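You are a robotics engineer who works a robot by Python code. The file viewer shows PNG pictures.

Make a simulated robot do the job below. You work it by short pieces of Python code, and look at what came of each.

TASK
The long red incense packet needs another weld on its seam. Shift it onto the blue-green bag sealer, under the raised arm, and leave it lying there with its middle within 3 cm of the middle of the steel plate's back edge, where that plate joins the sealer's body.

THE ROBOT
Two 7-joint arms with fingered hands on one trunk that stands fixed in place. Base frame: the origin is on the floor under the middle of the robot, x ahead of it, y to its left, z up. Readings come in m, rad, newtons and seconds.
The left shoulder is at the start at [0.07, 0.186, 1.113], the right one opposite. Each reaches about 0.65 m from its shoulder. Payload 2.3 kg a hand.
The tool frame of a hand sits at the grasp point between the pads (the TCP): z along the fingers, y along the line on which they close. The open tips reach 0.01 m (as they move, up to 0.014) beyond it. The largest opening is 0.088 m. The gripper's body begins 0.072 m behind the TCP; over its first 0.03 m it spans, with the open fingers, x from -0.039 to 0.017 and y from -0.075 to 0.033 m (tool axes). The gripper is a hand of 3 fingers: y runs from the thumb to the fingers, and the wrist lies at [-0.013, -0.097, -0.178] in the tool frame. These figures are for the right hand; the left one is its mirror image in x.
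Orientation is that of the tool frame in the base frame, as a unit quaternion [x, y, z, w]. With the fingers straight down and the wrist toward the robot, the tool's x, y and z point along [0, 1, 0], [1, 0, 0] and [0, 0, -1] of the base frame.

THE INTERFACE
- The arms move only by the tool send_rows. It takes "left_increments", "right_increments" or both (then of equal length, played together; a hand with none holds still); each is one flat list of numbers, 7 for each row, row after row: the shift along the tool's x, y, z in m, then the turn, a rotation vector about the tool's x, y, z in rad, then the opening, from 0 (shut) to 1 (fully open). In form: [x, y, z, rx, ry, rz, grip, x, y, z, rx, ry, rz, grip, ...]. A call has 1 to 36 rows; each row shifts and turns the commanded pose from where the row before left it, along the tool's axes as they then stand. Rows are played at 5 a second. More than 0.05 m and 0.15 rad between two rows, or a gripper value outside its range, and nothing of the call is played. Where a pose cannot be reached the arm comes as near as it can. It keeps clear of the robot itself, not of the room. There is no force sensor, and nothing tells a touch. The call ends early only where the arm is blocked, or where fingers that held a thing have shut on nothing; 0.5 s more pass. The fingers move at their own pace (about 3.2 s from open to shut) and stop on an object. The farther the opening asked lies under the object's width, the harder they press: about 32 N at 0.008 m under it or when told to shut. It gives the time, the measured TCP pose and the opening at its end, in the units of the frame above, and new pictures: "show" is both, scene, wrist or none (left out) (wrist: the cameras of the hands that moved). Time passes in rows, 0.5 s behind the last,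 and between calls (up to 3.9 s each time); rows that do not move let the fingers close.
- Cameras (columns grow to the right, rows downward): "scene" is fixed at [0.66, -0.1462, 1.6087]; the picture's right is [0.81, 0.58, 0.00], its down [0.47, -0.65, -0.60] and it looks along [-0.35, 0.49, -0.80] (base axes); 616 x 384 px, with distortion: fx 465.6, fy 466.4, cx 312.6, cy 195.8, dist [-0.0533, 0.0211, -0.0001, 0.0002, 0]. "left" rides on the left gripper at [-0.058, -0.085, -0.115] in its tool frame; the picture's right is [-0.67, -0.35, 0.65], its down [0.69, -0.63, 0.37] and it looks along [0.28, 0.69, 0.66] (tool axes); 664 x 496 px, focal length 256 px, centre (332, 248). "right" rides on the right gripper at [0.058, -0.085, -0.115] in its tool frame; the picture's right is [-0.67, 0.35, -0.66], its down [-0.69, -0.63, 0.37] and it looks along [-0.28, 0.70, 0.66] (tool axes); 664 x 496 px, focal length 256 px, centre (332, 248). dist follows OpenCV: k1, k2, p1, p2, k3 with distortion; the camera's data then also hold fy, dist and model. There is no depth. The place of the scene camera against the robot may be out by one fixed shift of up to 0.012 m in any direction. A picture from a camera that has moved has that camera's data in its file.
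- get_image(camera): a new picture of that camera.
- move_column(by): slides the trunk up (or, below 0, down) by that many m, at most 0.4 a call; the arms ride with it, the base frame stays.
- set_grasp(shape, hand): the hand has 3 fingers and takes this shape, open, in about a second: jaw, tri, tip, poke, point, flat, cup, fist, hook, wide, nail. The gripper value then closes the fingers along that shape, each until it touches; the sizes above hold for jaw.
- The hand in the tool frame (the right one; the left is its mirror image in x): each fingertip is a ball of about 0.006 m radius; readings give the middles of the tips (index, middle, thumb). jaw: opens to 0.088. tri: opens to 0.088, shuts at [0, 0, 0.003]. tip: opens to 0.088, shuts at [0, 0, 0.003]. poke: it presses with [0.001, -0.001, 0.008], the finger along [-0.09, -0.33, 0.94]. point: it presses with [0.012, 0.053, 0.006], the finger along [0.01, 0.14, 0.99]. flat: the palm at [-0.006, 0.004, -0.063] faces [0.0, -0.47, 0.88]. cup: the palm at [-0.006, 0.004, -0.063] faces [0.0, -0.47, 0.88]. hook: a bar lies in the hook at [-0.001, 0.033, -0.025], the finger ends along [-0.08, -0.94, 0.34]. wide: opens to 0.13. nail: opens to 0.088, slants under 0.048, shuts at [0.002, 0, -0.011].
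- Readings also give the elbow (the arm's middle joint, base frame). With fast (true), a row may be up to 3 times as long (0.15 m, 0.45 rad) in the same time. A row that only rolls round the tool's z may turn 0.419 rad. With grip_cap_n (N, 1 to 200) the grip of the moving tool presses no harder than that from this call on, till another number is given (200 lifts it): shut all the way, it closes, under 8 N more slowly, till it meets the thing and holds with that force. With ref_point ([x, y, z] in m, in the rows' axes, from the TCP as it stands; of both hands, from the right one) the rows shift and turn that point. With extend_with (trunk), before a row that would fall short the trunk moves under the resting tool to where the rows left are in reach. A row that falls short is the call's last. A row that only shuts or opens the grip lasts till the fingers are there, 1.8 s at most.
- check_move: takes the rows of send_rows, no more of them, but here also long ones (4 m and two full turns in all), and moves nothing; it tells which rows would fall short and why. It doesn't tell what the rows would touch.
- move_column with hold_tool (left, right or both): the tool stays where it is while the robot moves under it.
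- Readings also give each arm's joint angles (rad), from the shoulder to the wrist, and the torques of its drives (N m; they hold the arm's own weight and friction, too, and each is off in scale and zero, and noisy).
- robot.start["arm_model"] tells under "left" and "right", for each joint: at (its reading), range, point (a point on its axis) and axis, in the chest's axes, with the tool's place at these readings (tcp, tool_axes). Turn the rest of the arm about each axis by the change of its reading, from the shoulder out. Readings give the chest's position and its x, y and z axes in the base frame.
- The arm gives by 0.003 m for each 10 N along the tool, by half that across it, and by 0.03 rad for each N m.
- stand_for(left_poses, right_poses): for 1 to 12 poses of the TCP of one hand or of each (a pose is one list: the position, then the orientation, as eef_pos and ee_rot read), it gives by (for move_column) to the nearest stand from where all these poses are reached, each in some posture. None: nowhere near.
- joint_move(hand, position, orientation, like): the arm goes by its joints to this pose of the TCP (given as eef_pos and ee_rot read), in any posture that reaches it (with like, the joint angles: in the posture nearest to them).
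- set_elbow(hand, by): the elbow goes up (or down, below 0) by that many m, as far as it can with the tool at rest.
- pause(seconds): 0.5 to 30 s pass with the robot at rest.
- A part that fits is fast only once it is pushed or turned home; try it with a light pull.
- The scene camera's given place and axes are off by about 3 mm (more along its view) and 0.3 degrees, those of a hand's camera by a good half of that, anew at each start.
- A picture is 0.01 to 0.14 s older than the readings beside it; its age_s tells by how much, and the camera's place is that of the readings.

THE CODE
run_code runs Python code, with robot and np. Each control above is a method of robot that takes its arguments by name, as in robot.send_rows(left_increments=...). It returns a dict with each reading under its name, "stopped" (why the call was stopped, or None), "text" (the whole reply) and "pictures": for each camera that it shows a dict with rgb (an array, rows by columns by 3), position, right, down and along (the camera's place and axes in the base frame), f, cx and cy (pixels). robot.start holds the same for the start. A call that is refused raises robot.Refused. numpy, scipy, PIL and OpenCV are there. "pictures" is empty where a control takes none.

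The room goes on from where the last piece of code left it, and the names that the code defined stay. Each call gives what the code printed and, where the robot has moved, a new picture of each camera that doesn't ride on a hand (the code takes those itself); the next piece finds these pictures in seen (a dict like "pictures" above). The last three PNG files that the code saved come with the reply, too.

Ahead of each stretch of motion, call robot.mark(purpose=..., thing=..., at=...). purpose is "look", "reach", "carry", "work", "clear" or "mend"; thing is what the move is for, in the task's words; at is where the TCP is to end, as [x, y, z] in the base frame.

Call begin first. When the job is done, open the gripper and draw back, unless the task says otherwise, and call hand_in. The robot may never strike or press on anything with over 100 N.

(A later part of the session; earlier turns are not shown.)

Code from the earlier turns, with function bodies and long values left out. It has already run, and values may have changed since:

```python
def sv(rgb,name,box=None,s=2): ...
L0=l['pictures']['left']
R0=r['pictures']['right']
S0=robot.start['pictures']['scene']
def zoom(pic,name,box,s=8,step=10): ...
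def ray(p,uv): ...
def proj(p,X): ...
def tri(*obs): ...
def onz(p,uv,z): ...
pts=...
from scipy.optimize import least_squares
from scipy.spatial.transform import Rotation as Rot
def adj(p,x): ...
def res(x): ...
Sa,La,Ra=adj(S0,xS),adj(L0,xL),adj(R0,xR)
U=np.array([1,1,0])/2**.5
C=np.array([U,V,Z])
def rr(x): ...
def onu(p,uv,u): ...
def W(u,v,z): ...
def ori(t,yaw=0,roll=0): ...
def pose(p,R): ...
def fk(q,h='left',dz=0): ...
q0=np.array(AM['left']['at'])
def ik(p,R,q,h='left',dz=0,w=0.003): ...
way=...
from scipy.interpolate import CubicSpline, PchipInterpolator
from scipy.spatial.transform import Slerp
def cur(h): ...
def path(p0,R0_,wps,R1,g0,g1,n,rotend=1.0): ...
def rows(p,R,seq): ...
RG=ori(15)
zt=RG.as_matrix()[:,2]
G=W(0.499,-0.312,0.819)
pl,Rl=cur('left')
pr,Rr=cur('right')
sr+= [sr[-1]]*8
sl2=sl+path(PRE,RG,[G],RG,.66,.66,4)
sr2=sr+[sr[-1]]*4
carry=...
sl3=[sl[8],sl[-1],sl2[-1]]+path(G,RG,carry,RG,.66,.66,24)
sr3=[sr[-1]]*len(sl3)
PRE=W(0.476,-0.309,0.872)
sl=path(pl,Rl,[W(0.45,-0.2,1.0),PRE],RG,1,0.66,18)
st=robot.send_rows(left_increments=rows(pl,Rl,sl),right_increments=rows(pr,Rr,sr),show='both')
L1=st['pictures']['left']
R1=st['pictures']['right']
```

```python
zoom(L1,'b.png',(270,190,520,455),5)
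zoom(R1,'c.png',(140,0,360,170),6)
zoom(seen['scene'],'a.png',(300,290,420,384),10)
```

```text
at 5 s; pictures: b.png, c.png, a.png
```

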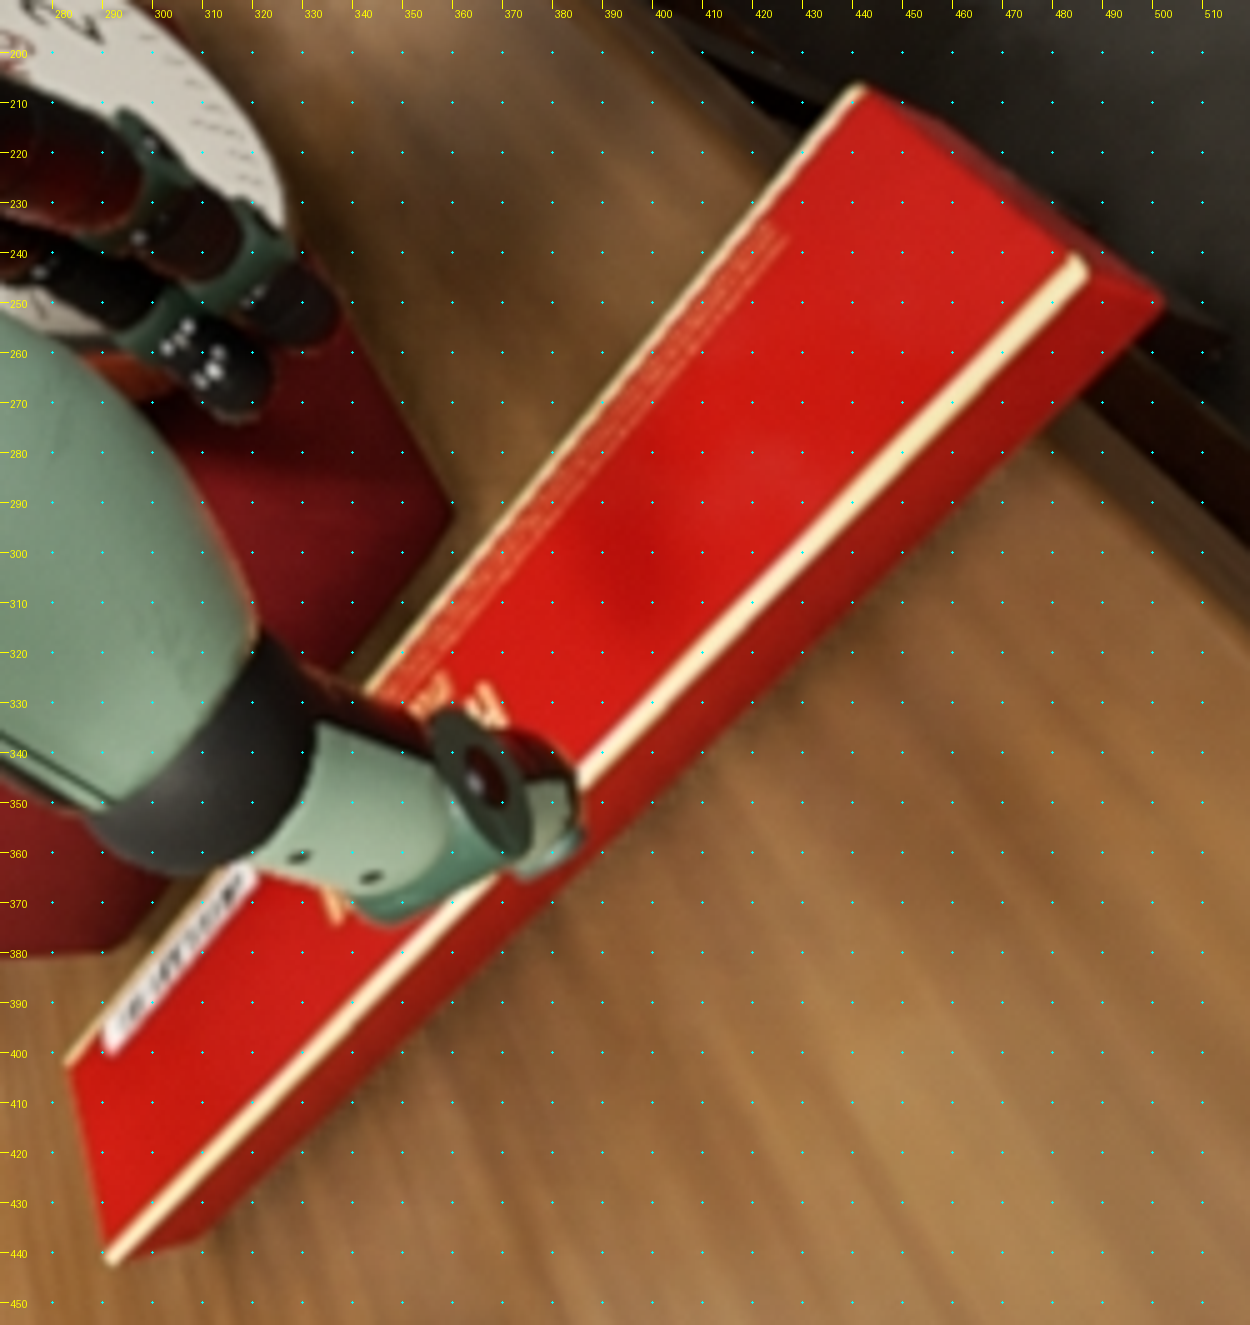

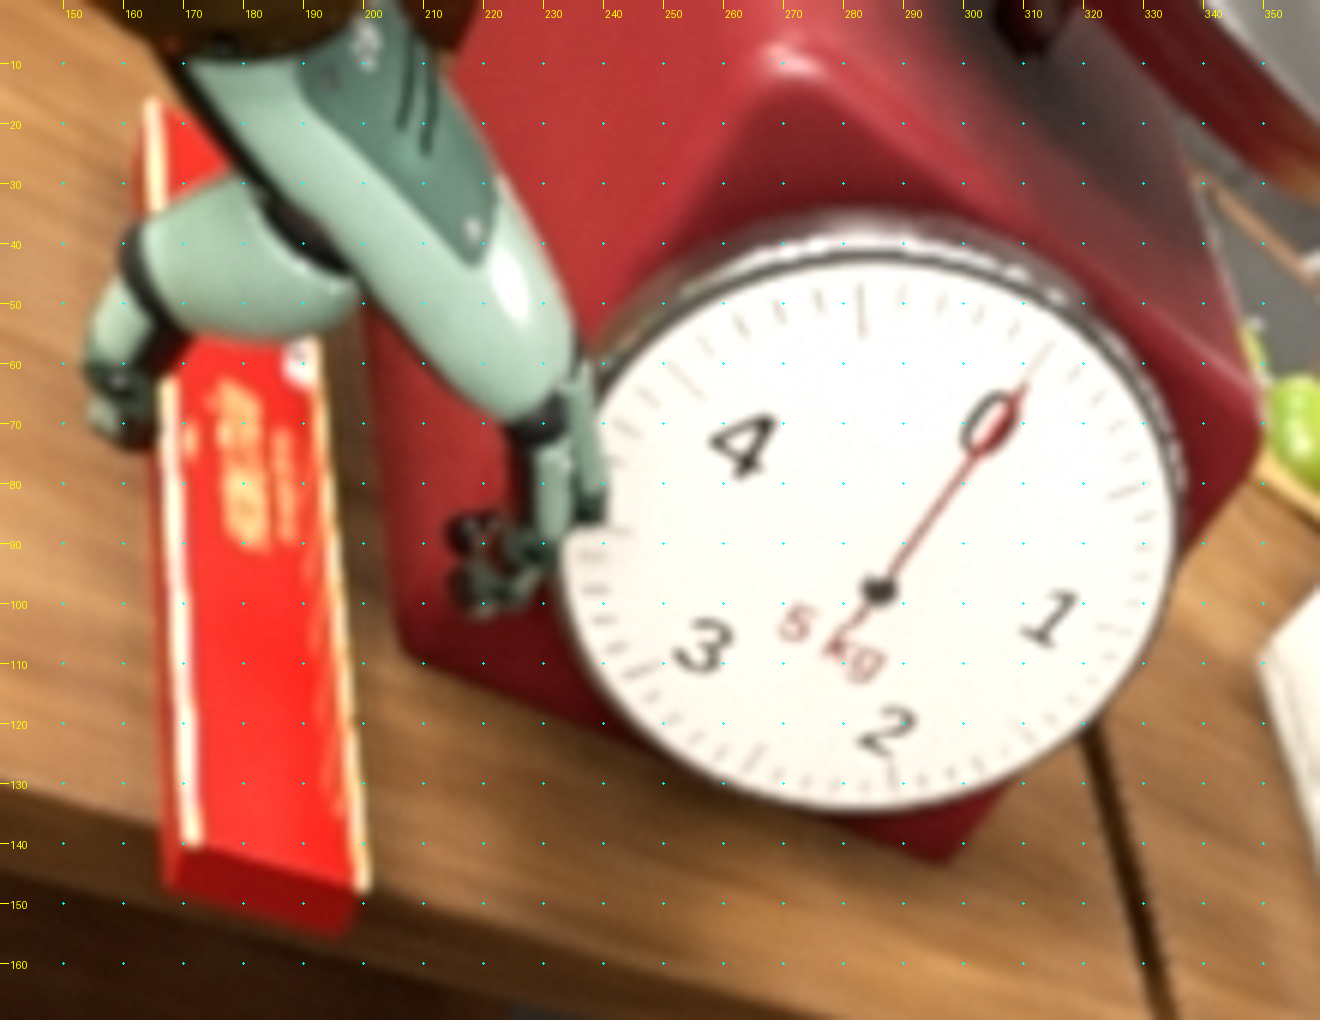

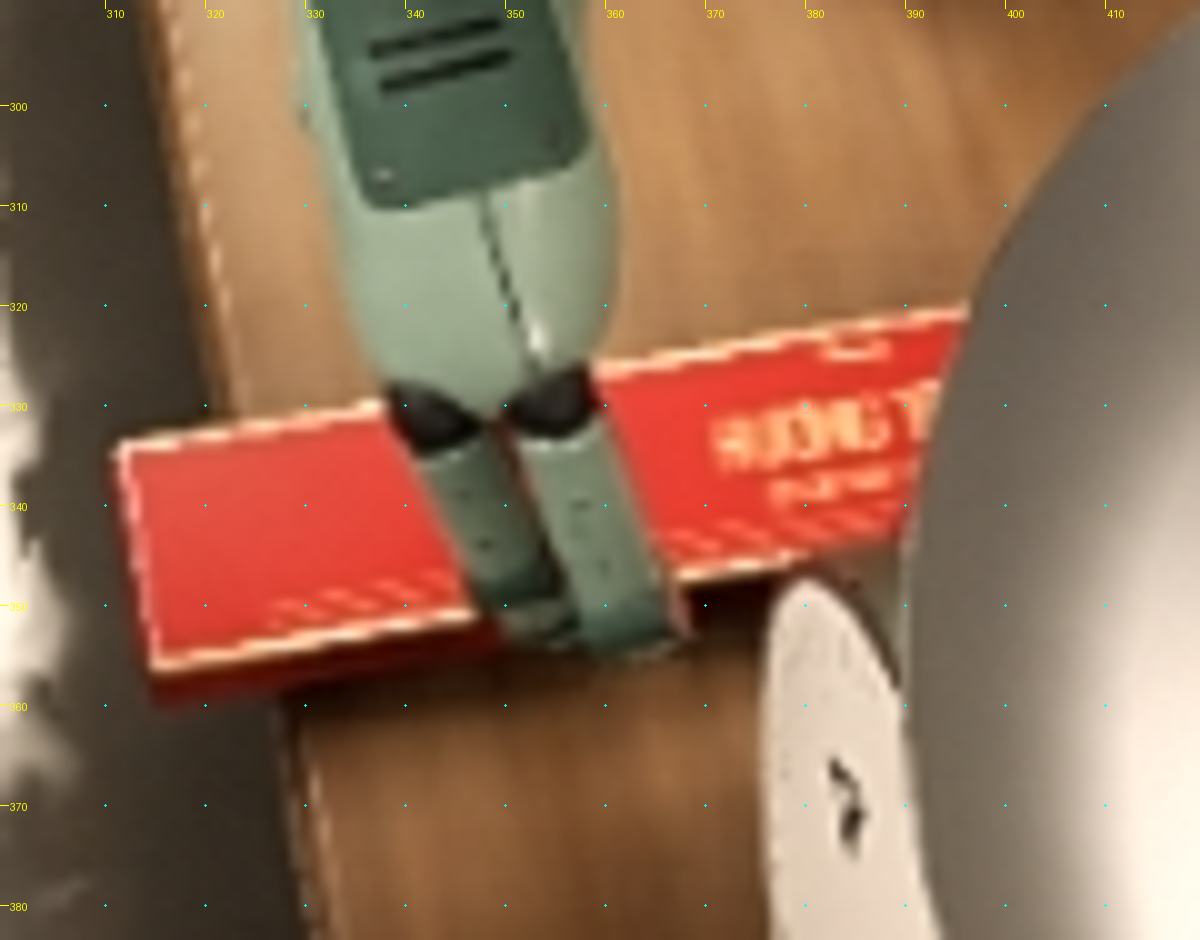

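```python
new={'pk_near_left':[(L1,(487.5,244)),(R1,(169.5,140))],'pk_near_right':[(L1,(440.5,206)),(R1,(201.5,148))],
'pk_far_left':[(L1,(291.5,443)),(R1,(163.5,15.5))],'pk_far_right':[(L1,(282,401.5))],'pk_near_left_bot':[(L1,(503,250)),(R1,(166.5,147.5))],'pk_far_left_bot':[(L1,(309,438))]}
m={id(S0):Sa,id(L0):La,id(R0):Ra}
for k in new:
    X,e=tri(*([(m[id(p)],uv) for p,uv in pts[k]]+new[k]));print(k,C@X,np.array(e).ravel())
X,e=tri((La,(453,150)),(Ra,(282,193)),(L1,(360.5,292)),(R1,(206,108)));print('scale corner',C@X,e)
X,e=tri((La,(449.5,70.5)),(Ra,(354.5,185)),(R1,(286,98)));print('dial c',C@X,e)
X,e=tri((La,(442,84)),(Ra,(342,172)),(R1,(264,73)),(Sa,(384,369)));print('dial 4',C@X,e)
rim=[(R1,u) for u in [(232,92),(250,122),(283,135),(320,121),(335,85),(320,54),(285,42),(252,53)]]+[(Ra,u) for u in [(309,190),(335,160),(365,152),(335,206),(399,166),(380,193)]]+[(La,u) for u in [(464,100),(456,122),(428,40),(435,15),(456,50)]]+[(Sa,(380,347.3)),(Sa,(375.7,365))]
def rr(x):
    n=np.array([np.cos(x[4])*np.cos(x[5]),np.sin(x[5]),np.sin(x[4])]);o_=[]
    for p,uv in rim:
        o,d=ray(p,uv);o=C@o;d=C@d;X=o+d*((x[:3]-o)@n)/(d@n);o_.append((np.linalg.norm(X-x[:3])-x[3])*abs(d@n))
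    return o_
s=least_squares(rr,[0.5,-0.45,0.9,0.08,0,0]);print('dial',s.x,np.round(s.fun,4))
X,e=tri((Sa,(362,353)),(R1,(237,83)));print('mid knuckle',C@X,C@(X-st['left_eef_pos']),e)
X,e=tri((Sa,(351,349)),(R1,(232,90)));print('idx knuckle',C@X,C@(X-st['left_eef_pos']),e)
pl,Rl=cur('left')
for t in st['left_fingertips']:
    X=pl+Rl.apply(t);print(C@X,proj(L1,X),proj(R1,X))
```

```text
pk_near_left [ 0.4104 -0.2913  0.8196] [-0.1  0.3  0.   0.2  0.8  0.2  4.7  2.9  1.1 -0.7]
pk_near_right [ 0.4101 -0.3321  0.8216] [ 0.1 -0.   0.2 -0.1 -0.1  0.2  1.3  0.5  0.6 -0.4]
pk_far_left [ 0.6708 -0.2919  0.8207] [-0.  -0.   0.2  0.5  1.3  2.   1.1 -0.4]
pk_far_right [ 0.671  -0.3329  0.8221] [-0.2 -0.3  0.1  0.3  0.4  0.7]
pk_near_left_bot [ 0.4102 -0.2914  0.8011] [ 0.2 -0.   0.4 -0.2  3.5  2.2  1.1  0. ]
pk_far_left_bot [ 0.671  -0.2933  0.8009] [-0.3 -0.4 -0.2  0.5  0.3  0.5]
scale corner [ 0.515  -0.3526  0.8057] [array([0.6, 0.5]), array([0.4, 0.6]), array([0.2, 2. ]), array([ 1.1, -0.7])]
dial c [ 0.4984 -0.4501  0.903 ] [array([0.3, 0.4]), array([-0.3,  0.2]), array([ 0.6, -0.5])]
dial 4 [ 0.4996 -0.3975  0.9223] [array([0.2, 0.4]), array([-0.1,  0.3]), array([ 0.3, -0.9]), array([-0.1,  0.3])]
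dial [ 0.5022 -0.4506  0.9023  0.0874 -0.0085 -0.0096] [ 0.0005 -0.0016  0.0013  0.0006 -0.0006  0.     -0.0008 -0.0011 -0.0001  0.0021  0.001  -0.0011  0.0005 -0.0001  0.0004  0.     -0.0012  0.0005
 -0.0006  0.0002  0.0016]
mid knuckle [ 0.4776 -0.3619  0.8995] [ 0.004  -0.0528  0.0274] [array([ 0.1, -0.3]), array([0.2, 0.3])]
idx knuckle [ 0.4623 -0.3532  0.897 ] [-0.0113 -0.044   0.0249] [array([-0.1,  0.3]), array([-0.2, -0.4])]
[ 0.4695 -0.3438  0.8685] [333.1181 251.5935] [217.4249  97.8461]
[ 0.4834 -0.3444  0.8717] [319.5592 265.153 ] [217.7234  89.3755]
[ 0.4732 -0.2734  0.8703] [377.3011 348.367 ] [161.8761  70.5036]
at 5 s; pictures: none, as the robot has not moved
```

```python
G=W(0.495,-0.3115,0.8145)
sq=path(pl,Rl,[W(0.482,-0.3105,0.838),G],RG,0.66,0.66,7)
r_=rows(pl,Rl,sq)
c=robot.check_move(left_increments=r_);print(c['text'])
if c['text'].startswith('every row'):
    robot.mark(purpose='reach',thing='long red incense packet',at=[float(v) for v in G])
    st=robot.send_rows(left_increments=r_,show='both')
    print(st['text']);print(C@st['left_eef_pos'])
    L2=st['pictures']['left'];R2=robot.get_image(camera='right')['pictures']['right']
    sv(L2['rgb'],'l.png');zoom(R2,'c.png',(110,0,330,170),6)
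```

```text
every row is in reach
left fingertips at the last pose, as now bent (base frame): [[0.593, 0.103, 0.81], [0.603, 0.113, 0.814], [0.546, 0.156, 0.812]]
t: 7.3
left_eef_pos: [0.5635, 0.126, 0.8295]
left_ee_rot: [0.914, 0.383, 0.122, -0.059]
left_width: 0.0577
left_shape: jaw
left_fingertips: [[-0.0049, 0.0347, 0.0023], [0.0093, 0.0353, 0.0027], [-0.0005, -0.0363, 0.0019]]
left_joint angles: [1.681, -0.164, -0.333, 0.836, -1.808, 0.478, 1.4]
left_joint torques: [-6.61, 3.57, -2.45, 5.13, -1.33, -0.93, -0.36]
left_elbow: [0.2996, 0.1543, 1.117]
right_eef_pos: [0.3088, -0.1312, 1.0381]
right_ee_rot: [0.707, 0.708, 0.001, 0.0]
right_width: 0.0876
right_shape: jaw
right_fingertips: [[0.0045, 0.049, 0.0014], [-0.0096, 0.0498, 0.0029], [-0.0002, -0.0501, 0.0008]]
right_joint angles: [2.597, 0.805, 1.122, 2.484, 1.606, 1.267, -1.534]
right_joint torques: [3.19, -1.13, 2.04, -2.25, -0.49, -0.08, 0.17]
right_elbow: [0.1699, -0.3356, 1.258]
left joints allow a turn about the tool's z of: [0.175, -0.175]
trunk travel left (down, up): [-0.671, 0.169]
chest position: [-0.0049, -0.0083, 1.114]
chest axes: [[1.0, -0.0013, 0.0049], [0.0013, 1.0, 0.0073], [-0.0049, -0.0073, 1.0]]
[ 0.4876 -0.3094  0.8295]
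at 7 s; pictures: scene, l.png, c.png
```

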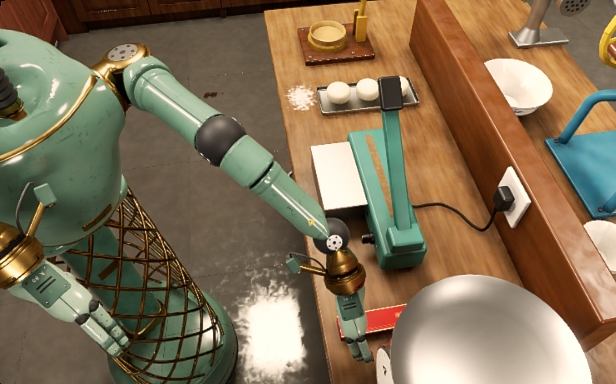

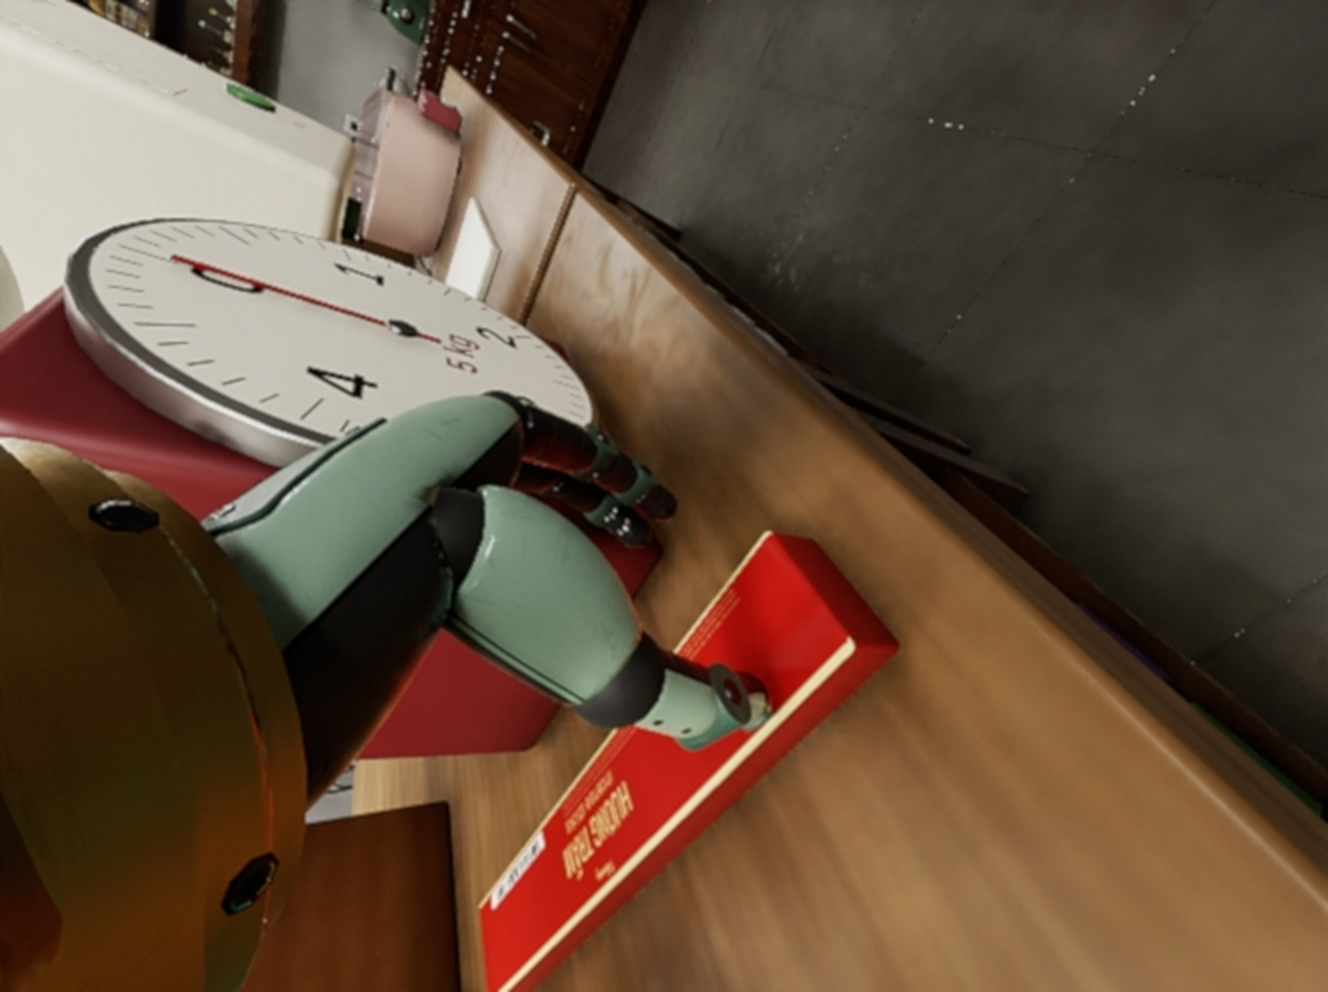

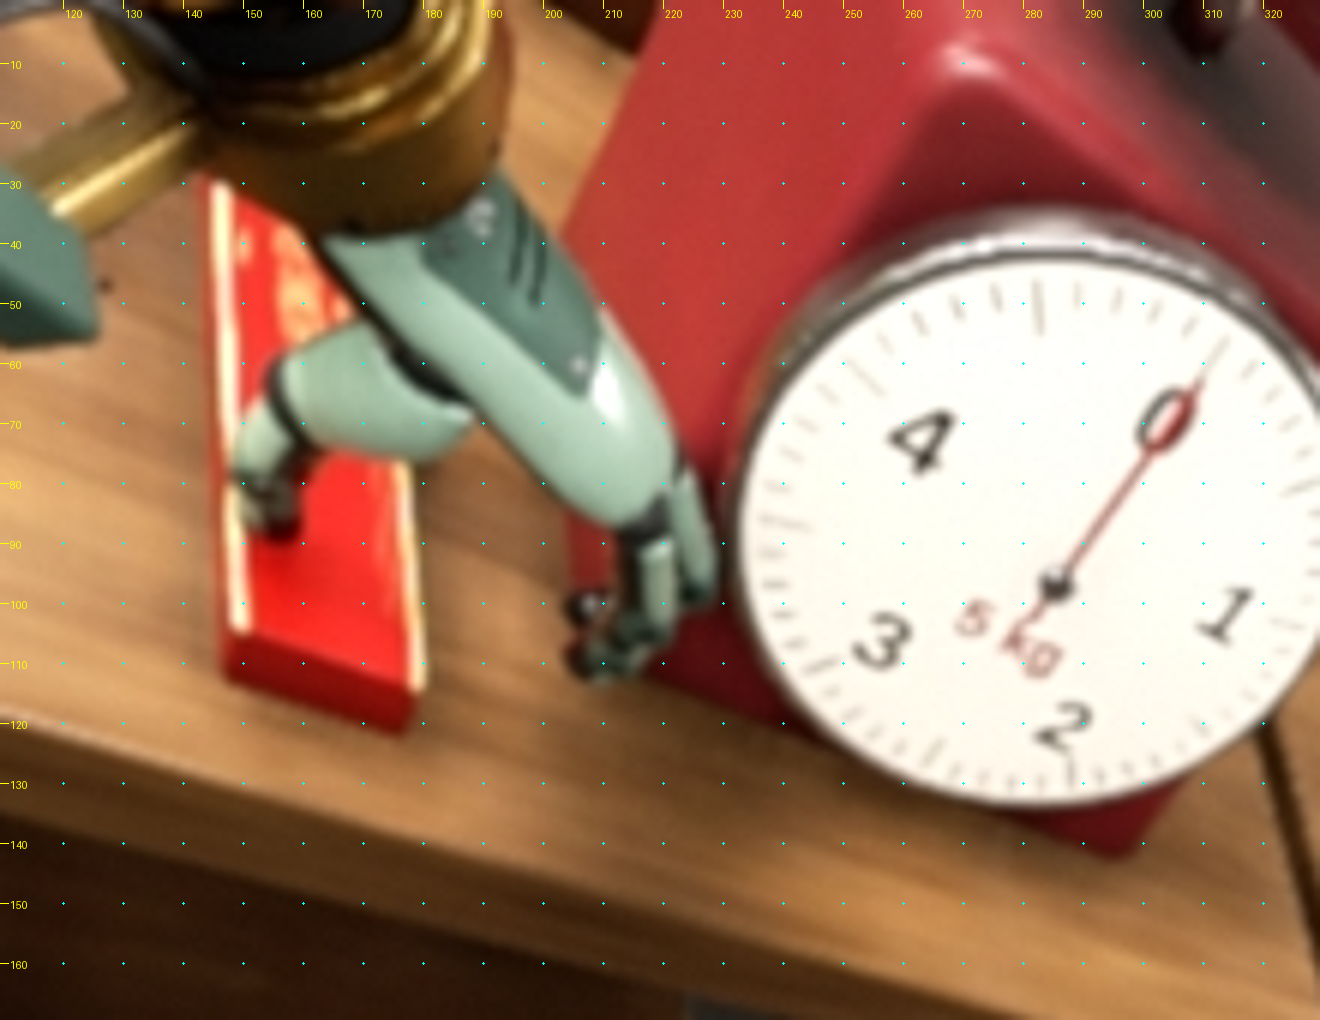

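```python
pl,Rl=cur('left')
T=pl+np.array([0,0,0.03])-0.004*U
robot.mark(purpose='mend',thing='long red incense packet',at=[float(v) for v in T])
st=robot.send_rows(left_increments=rows(pl,Rl,path(pl,Rl,[T],Rl,.66,.66,3)),show='both')
print(st['text']);print(C@st['left_eef_pos'])
L3=st['pictures']['left'];S3=st['pictures']['scene'];R3=robot.get_image(camera='right')['pictures']['right']
zoom(L3,'b.png',(220,240,480,496),5);zoom(R3,'c.png',(110,0,270,150),7);zoom(S3,'a.png',(300,270,430,384),8)
```

```text
t: 8.5
left_eef_pos: [0.5687, 0.1278, 0.8462]
left_ee_rot: [0.916, 0.378, 0.123, -0.048]
left_width: 0.0612
left_shape: jaw
left_fingertips: [[-0.0049, 0.0347, 0.0023], [0.0093, 0.0353, 0.0027], [-0.0004, -0.0358, 0.0025]]
left_joint angles: [1.785, -0.169, -0.284, 0.956, -1.759, 0.473, 1.302]
left_joint torques: [8.01, 0.59, -0.4, -2.13, 0.38, -0.28, 0.08]
left_elbow: [0.2942, 0.1539, 1.1404]
right_eef_pos: [0.312, -0.1306, 1.0363]
right_ee_rot: [0.707, 0.707, 0.0, 0.0]
right_width: 0.0876
right_shape: jaw
right_fingertips: [[0.0045, 0.049, 0.0014], [-0.0096, 0.0498, 0.0029], [-0.0002, -0.0501, 0.0008]]
right_joint angles: [2.621, 0.848, 1.124, 2.513, 1.618, 1.279, -1.543]
right_joint torques: [3.03, -1.49, 1.81, -2.3, -0.49, -0.1, 0.12]
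right_elbow: [0.1615, -0.3442, 1.2552]
left joints allow a turn about the tool's z of: [0.349, -0.175]
trunk travel left (down, up): [-0.671, 0.169]
chest position: [0.005, -0.0011, 1.1131]
chest axes: [[1.0, 0.0001, -0.0039], [-0.0001, 1.0, 0.0013], [0.0039, -0.0013, 1.0]]
[ 0.4925 -0.3118  0.8462]
at 9 s; pictures: scene, b.png, c.png, a.png
```

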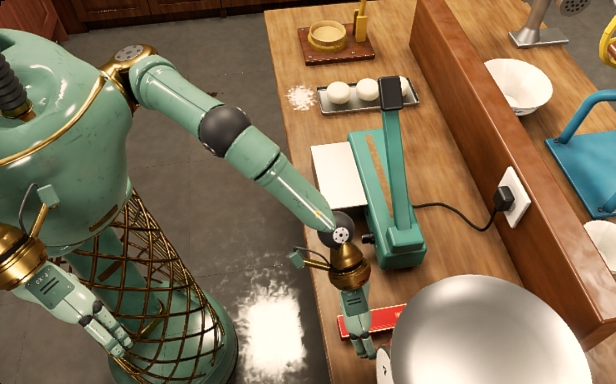

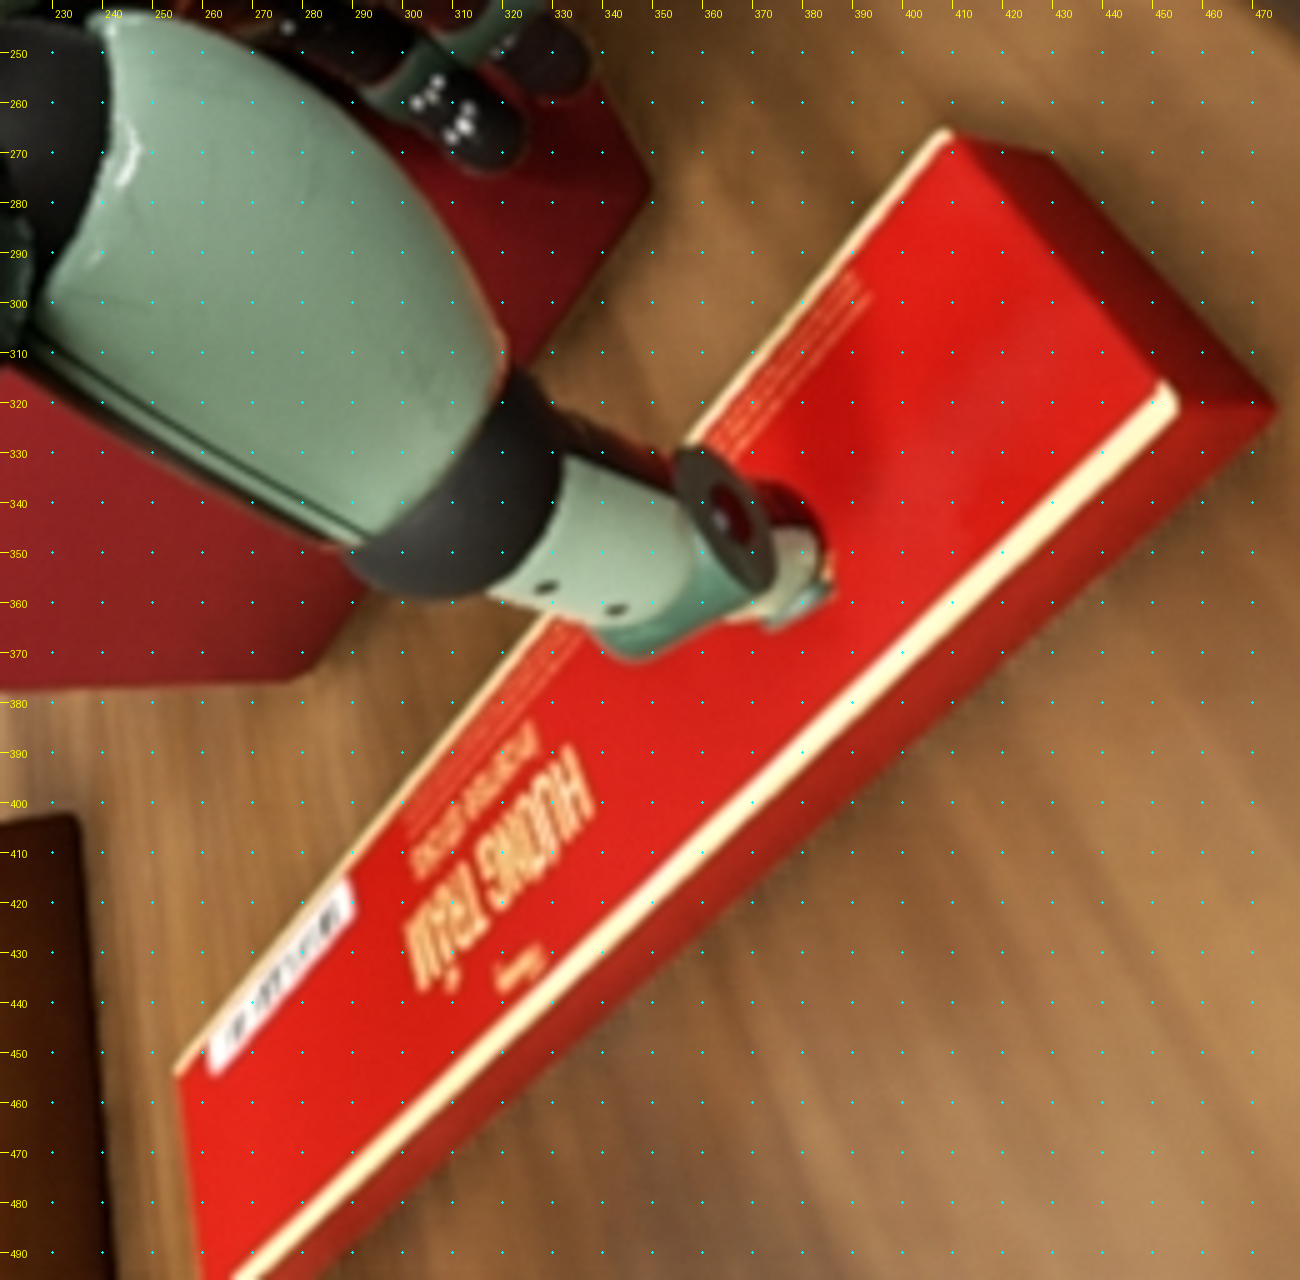

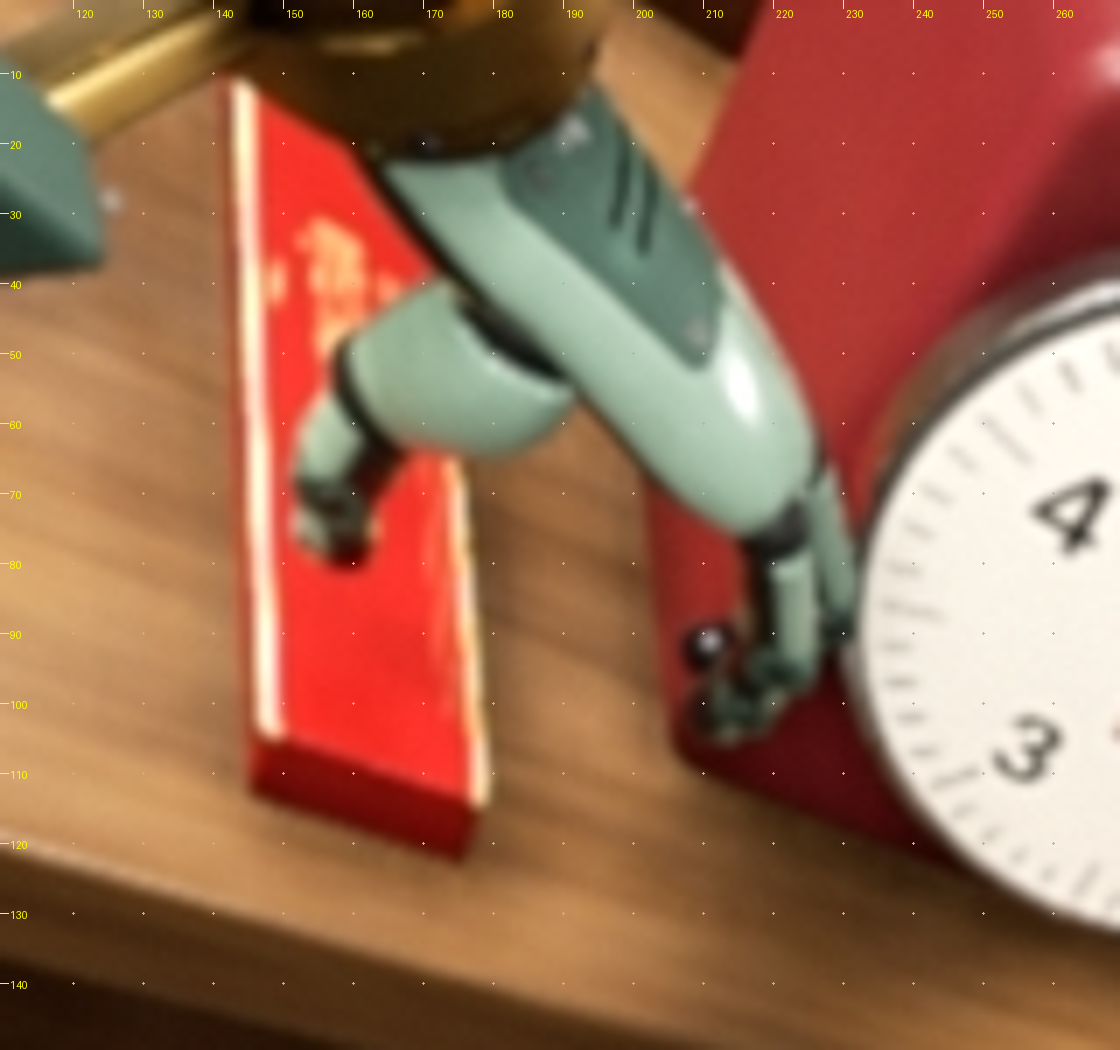

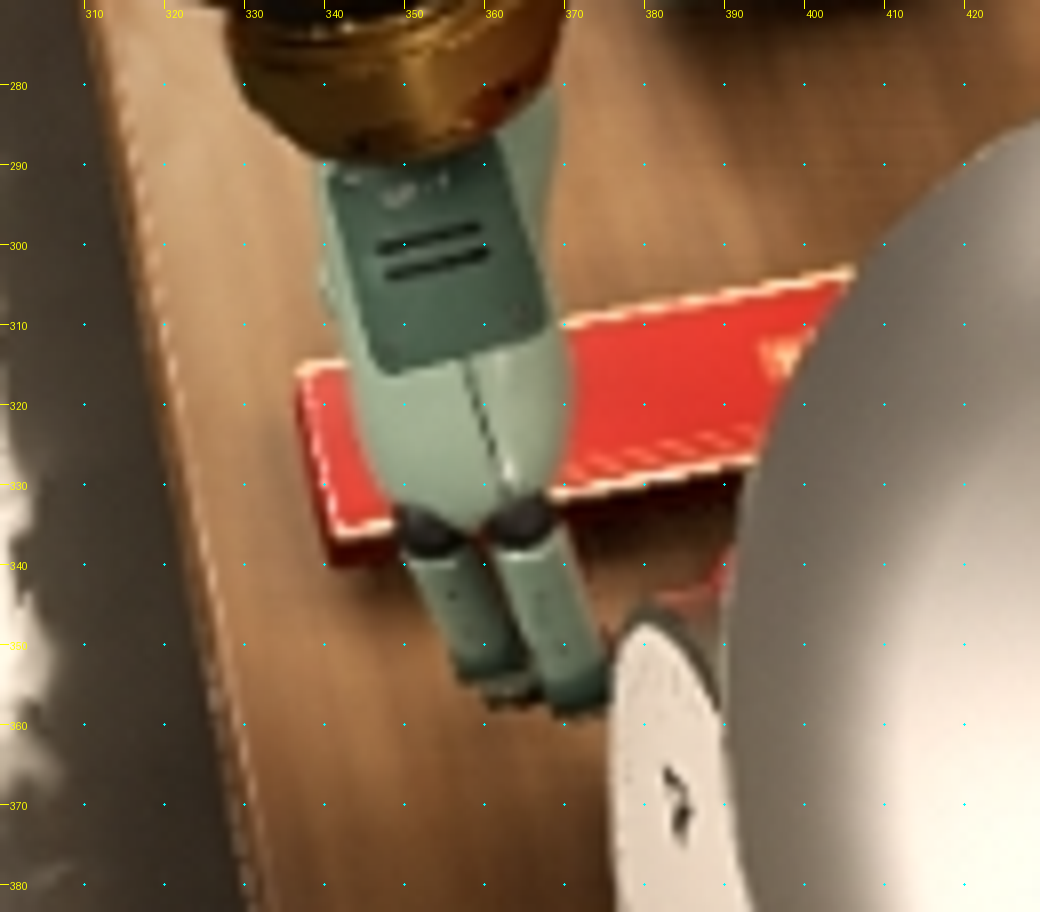

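```python
n2={'near_left':[(Sa,(336.3,315.3)),(L3,(455.5,321)),(R3,(146.5,104))],'near_right':[(Sa,(341,337)),(L3,(408,264.7)),(R3,(179.7,115))]}
for k,o in n2.items():
    X,e=tri(*o);print(k,C@X,np.array(e).ravel(),[C@onz(p,uv,0.821) for p,uv in o])
print('far right',C@onz(L3,(254,454),0.821),'left edge',C@onz(L3,(272,495),0.821),C@onz(Sa,(406,303),0.821),'right edge',C@onz(Sa,(393,327.5),0.821))
qn=np.array(st['left_joint angles'])
for u in(0.53,0.545,0.56):
  for t in (15,20,25):
    for dz in(0,-0.08):
        q,e=ik(W(u,-0.286,0.8145),ori(t),qn,dz=dz);ps=fk(q,dz=dz)[2];print(u,t,dz,round(e,4),np.round(q,2),C@ps[5],C@ps[6])
```

```text
near_left [ 0.4591 -0.2665  0.8216] [-0.4  0.3  3.   3.8  1.4 -0.2] [array([ 0.46  , -0.2657,  0.821 ]), array([ 0.4594, -0.2688,  0.821 ]), array([ 0.4584, -0.265 ,  0.821 ])]
near_right [ 0.4594 -0.3063  0.8223] [-0.5  0.3  1.   1.7  0.6 -0.3] [array([ 0.4604, -0.3055,  0.821 ]), array([ 0.4598, -0.3084,  0.821 ]), array([ 0.4596, -0.3059,  0.821 ])]
far right [ 0.7239 -0.3056  0.821 ] left edge [ 0.6936 -0.2655  0.821 ] [ 0.588  -0.2638  0.821 ] right edge [ 0.553  -0.3041  0.821 ]
0.53 15 0 0.0002 [ 1.55 -0.04 -0.39  0.61 -1.86  0.58  1.44] [ 0.496  -0.189   0.9895] [ 0.5074 -0.2221  0.9472]
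0.53 15 -0.08 0.0001 [ 1.85 -0.1  -0.41  0.88 -1.88  0.66  1.46] [ 0.4961 -0.1891  0.9895] [ 0.5075 -0.2221  0.9471]
0.53 20 0 0.0 [ 1.63 -0.06 -0.29  0.79 -1.75  0.43  1.19] [ 0.481  -0.1892  0.986 ] [ 0.496  -0.2222  0.9447]
0.53 20 -0.08 0.0 [ 1.91 -0.12 -0.35  1.01 -1.81  0.53  1.28] [ 0.4811 -0.1892  0.9859] [ 0.4961 -0.2222  0.9447]
0.53 25 0 0.0003 [ 1.68 -0.07 -0.22  0.91 -1.51  0.32  0.85] [ 0.4665 -0.1894  0.9812] [ 0.485  -0.2224  0.9413]
0.53 25 -0.08 0.0001 [ 1.96 -0.12 -0.26  1.12 -1.69  0.39  1.06] [ 0.4664 -0.1893  0.9811] [ 0.4849 -0.2223  0.9413]
0.545 15 0 0.0021 [ 1.4   0.03 -0.5   0.28 -1.96  0.68  1.69] [ 0.5089 -0.1876  0.9895] [ 0.5205 -0.2208  0.9473]
0.545 15 -0.08 0.0002 [ 1.77 -0.05 -0.47  0.7  -1.93  0.73  1.56] [ 0.511  -0.189   0.9895] [ 0.5224 -0.2221  0.9471]
0.545 20 0 0.0002 [ 1.54 -0.04 -0.39  0.59 -1.84  0.51  1.38] [ 0.4959 -0.189   0.9859] [ 0.5109 -0.2221  0.9447]
0.545 20 -0.08 0.0001 [ 1.84 -0.09 -0.41  0.87 -1.86  0.59  1.38] [ 0.496  -0.1891  0.9859] [ 0.511  -0.2222  0.9447]
0.545 25 0 0.0001 [ 1.61 -0.05 -0.27  0.76 -1.71  0.36  1.08] [ 0.4813 -0.1892  0.9811] [ 0.4999 -0.2223  0.9413]
0.545 25 -0.08 0.0 [ 1.9  -0.11 -0.33  1.   -1.77  0.45  1.18] [ 0.4813 -0.1892  0.981 ] [ 0.4999 -0.2222  0.9413]
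0.56 15 0 0.0108 [ 1.38  0.06 -0.5   0.22 -1.96  0.67  1.69] [ 0.5141 -0.1815  0.9894] [ 0.5269 -0.2151  0.9479]
0.56 15 -0.08 0.0007 [ 1.64  0.02 -0.54  0.4  -1.99  0.82  1.73] [ 0.5254 -0.1886  0.9894] [ 0.5369 -0.2217  0.9471]
0.56 20 0 0.0028 [ 1.39  0.03 -0.51  0.26 -1.96  0.6   1.65] [ 0.5081 -0.1871  0.9858] [ 0.5234 -0.2203  0.9448]
0.56 20 -0.08 0.0002 [ 1.76 -0.05 -0.47  0.69 -1.92  0.65  1.5 ] [ 0.5109 -0.189   0.9859] [ 0.5259 -0.2221  0.9447]
0.56 25 0 0.0002 [ 1.51 -0.03 -0.39  0.55 -1.83  0.44  1.33] [ 0.4961 -0.189   0.981 ] [ 0.5147 -0.2221  0.9413]
0.56 25 -0.08 0.0 [ 1.83 -0.09 -0.4   0.86 -1.83  0.51  1.3 ] [ 0.4963 -0.1891  0.981 ] [ 0.5148 -0.2222  0.9412]
at 9 s; pictures: none, as the robot has not moved
```

```python
TL=22;RG=ori(TL,0.4)
G=W(0.543,-0.286,0.815);H=W(0.535,-0.286,0.840)
pl,Rl=cur('left')
s1=path(pl,Rl,[W(0.503,-0.294,0.846),H],RG,.66,.66,5)
s2=path(H,RG,[G],RG,.66,.66,4)
def path2(wp,n,g):
    wp=np.array(wp);d=np.r_[0,np.cumsum(np.linalg.norm(np.diff(wp[:,:3],axis=0),axis=1))];d/=d[-1]
    f=PchipInterpolator(d,wp);tt=np.arange(1,n+1)/n;s=0.35*tt+0.65*(3*tt**2-2*tt**3)
    return [(W(*f(a)[:3]),ori(TL,f(a)[3]),g) for a in s]
cw=[(0.543,-0.286,0.815,0.4),(0.53,-0.284,0.85,0),(0.455,-0.262,0.895,-2),(0.383,-0.205,0.905,-8),(0.378,-0.11,0.905,-13),(0.392,-0.03,0.905,-13),(0.45,0.008,0.905,-6),(0.511,0.014,0.898,0)]
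s3=path2(cw,30,0.66)
al=s1[-1:]+s2[-1:]+s3
print(robot.check_move(left_increments=rows(pl,Rl,al))['text'])
pk=np.array([W(u,v,z) for u in np.linspace(0.46,0.721,27) for v in(-0.2645,-0.3065) for z in(0.801,0.821)])
pkT=RG.inv().apply(pk-G)
def dbox(X,lo,hi):return np.linalg.norm(np.maximum(0,np.maximum(np.array(lo)-X,X-np.array(hi))),axis=1).min()
def clear(p,R,pkT):
    X=(R.apply(pkT)+p)@C.T;a=np.radians(40.5)
    Y=np.c_[X[:,0],(X[:,1]+0.14)*np.cos(a)+(X[:,2]-0.896)*np.sin(a),-(X[:,1]+0.14)*np.sin(a)+(X[:,2]-0.896)*np.cos(a)]
    return np.round([dbox(X,(0.558,-0.19,0.8),(0.643,0.13,0.87)),dbox(X,(0.472,-0.07,0.8),(0.56,0.1,0.869)),dbox(X,(0.572,-0.19,0.8),(0.63,-0.145,0.902)),dbox(Y,(0.585,-0.03,0),(0.615,0.27,0.025)),dbox(X,(0.5,-0.55,0.8),(0.68,-0.355,1.0))],3)
q=qn
for p_,R_,g in al:
    q,e=ik(p_,R_,q);print(np.round(C@p_,3),round(e,4),np.round(q,2),clear(p_,R_,pkT))
```

```text
left hand would fall short: row 21 (row 21: joint 4 at its end (1 is at the shoulder); short by 0.02 m and 0.0 rad; another posture of the arm reaches the last pose; with extend_with the robot looks for a place from which the rows are in reach)
left fingertips at the last pose, as now bent (base frame): [[0.373, 0.344, 0.892], [0.382, 0.353, 0.897], [0.325, 0.397, 0.894]]
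[ 0.535 -0.286  0.84 ] 0.0 [ 1.73 -0.08 -0.28  0.9  -1.73  0.41  1.14] [0.074 0.194 0.074 0.099 0.049]
[ 0.543 -0.286  0.815] 0.0001 [ 1.59 -0.05 -0.33  0.7  -1.77  0.43  1.24] [0.074 0.194 0.074 0.113 0.049]
[ 0.541 -0.286  0.823] 0.0 [ 1.63 -0.06 -0.32  0.76 -1.76  0.43  1.21] [0.074 0.194 0.074 0.108 0.048]
[ 0.538 -0.285  0.832] 0.0 [ 1.69 -0.07 -0.3   0.84 -1.74  0.42  1.16] [0.074 0.194 0.074 0.103 0.049]
[ 0.534 -0.285  0.843] 0.0 [ 1.75 -0.07 -0.27  0.92 -1.72  0.41  1.11] [0.073 0.193 0.073 0.097 0.049]
[ 0.528 -0.284  0.853] 0.0 [ 1.82 -0.08 -0.24  1.01 -1.69  0.4   1.05] [0.072 0.192 0.073 0.091 0.05 ]
[ 0.519 -0.282  0.862] 0.0001 [ 1.89 -0.08 -0.2   1.12 -1.64  0.37  0.96] [0.071 0.19  0.071 0.086 0.051]
[ 0.505 -0.278  0.873] 0.0001 [ 1.98 -0.08 -0.15  1.25 -1.54  0.34  0.83] [0.068 0.186 0.068 0.081 0.053]
[ 0.489 -0.274  0.882] 0.0001 [ 2.06 -0.11 -0.13  1.39 -1.38  0.34  0.67] [0.064 0.182 0.064 0.076 0.056]
[ 0.471 -0.268  0.89 ] 0.0001 [ 2.14 -0.17 -0.15  1.52 -1.22  0.38  0.54] [0.06  0.177 0.06  0.071 0.061]
[ 0.454 -0.261  0.895] 0.0001 [ 2.2  -0.24 -0.17  1.65 -1.09  0.44  0.45] [0.056 0.171 0.055 0.067 0.066]
[ 0.434 -0.252  0.899] 0.0 [ 2.26 -0.3  -0.18  1.78 -0.98  0.51  0.37] [0.05  0.163 0.049 0.061 0.072]
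[ 0.412 -0.239  0.902] 0.0 [ 2.32 -0.37 -0.18  1.92 -0.9   0.59  0.29] [0.044 0.154 0.042 0.054 0.08 ]
[ 0.394 -0.224  0.904] 0.0 [ 2.38 -0.38 -0.15  2.05 -0.83  0.65  0.19] [0.037 0.142 0.033 0.046 0.09 ]
[ 0.383 -0.207  0.905] 0.0 [ 2.42 -0.38 -0.16  2.16 -0.81  0.73  0.12] [0.029 0.129 0.023 0.039 0.102]
[ 0.381 -0.188  0.905] 0.0 [ 2.43 -0.36 -0.2   2.24 -0.84  0.8   0.05] [0.022 0.112 0.013 0.031 0.117]
[ 0.38  -0.164  0.905] 0.0 [ 2.43 -0.31 -0.26  2.32 -0.88  0.89 -0.03] [0.021 0.092 0.014 0.027 0.136]
[ 0.378 -0.139  0.905] 0.0 [ 2.42 -0.26 -0.33  2.39 -0.93  0.97 -0.12] [0.021 0.07  0.015 0.028 0.157]
[ 0.378 -0.115  0.905] 0.0 [ 2.41 -0.2  -0.42  2.45 -0.99  1.03 -0.2 ] [0.021 0.049 0.019 0.029 0.179]
[ 0.379 -0.092  0.905] 0.001 [ 2.4  -0.13 -0.51  2.49 -1.06  1.09 -0.27] [0.021 0.031 0.025 0.029 0.202]
[ 0.382 -0.068  0.905] 0.0042 [ 2.38 -0.05 -0.61  2.49 -1.17  1.12 -0.32] [0.021 0.022 0.027 0.034 0.226]
[ 0.387 -0.046  0.905] 0.0036 [ 2.37  0.03 -0.71  2.49 -1.26  1.16 -0.37] [0.021 0.022 0.042 0.032 0.248]
[ 0.393 -0.029  0.905] 0.0004 [ 2.37  0.08 -0.78  2.49 -1.31  1.18 -0.41] [0.021 0.022 0.056 0.032 0.265]
[ 0.404 -0.015  0.905] 0.0 [ 2.36  0.13 -0.84  2.45 -1.36  1.19 -0.4 ] [0.021 0.022 0.072 0.034 0.282]
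[ 0.422 -0.003  0.905] 0.0 [ 2.35  0.18 -0.88  2.38 -1.4   1.19 -0.34] [0.021 0.022 0.091 0.045 0.301]
[0.44  0.005 0.905] 0.0 [ 2.34  0.21 -0.9   2.3  -1.41  1.19 -0.28] [0.021 0.022 0.106 0.054 0.316]
[0.455 0.009 0.905] 0.0 [ 2.33  0.23 -0.91  2.24 -1.41  1.18 -0.22] [0.021 0.022 0.115 0.061 0.325]
[0.469 0.011 0.904] 0.0 [ 2.31  0.24 -0.91  2.18 -1.41  1.17 -0.16] [0.02  0.021 0.123 0.067 0.332]
[0.482 0.013 0.902] 0.0 [ 2.29  0.26 -0.9   2.12 -1.41  1.16 -0.11] [0.018 0.019 0.129 0.072 0.337]
[0.494 0.013 0.901] 0.0 [ 2.28  0.27 -0.89  2.06 -1.4   1.15 -0.07] [0.017 0.018 0.133 0.076 0.342]
[0.503 0.014 0.899] 0.0 [ 2.26  0.29 -0.89  2.02 -1.4   1.13 -0.03] [0.015 0.016 0.136 0.078 0.345]
[0.511 0.014 0.898] 0.0 [ 2.25  0.3  -0.88  1.98 -1.4   1.13 -0.  ] [0.014 0.015 0.138 0.08  0.347]
at 9 s; pictures: scene
```

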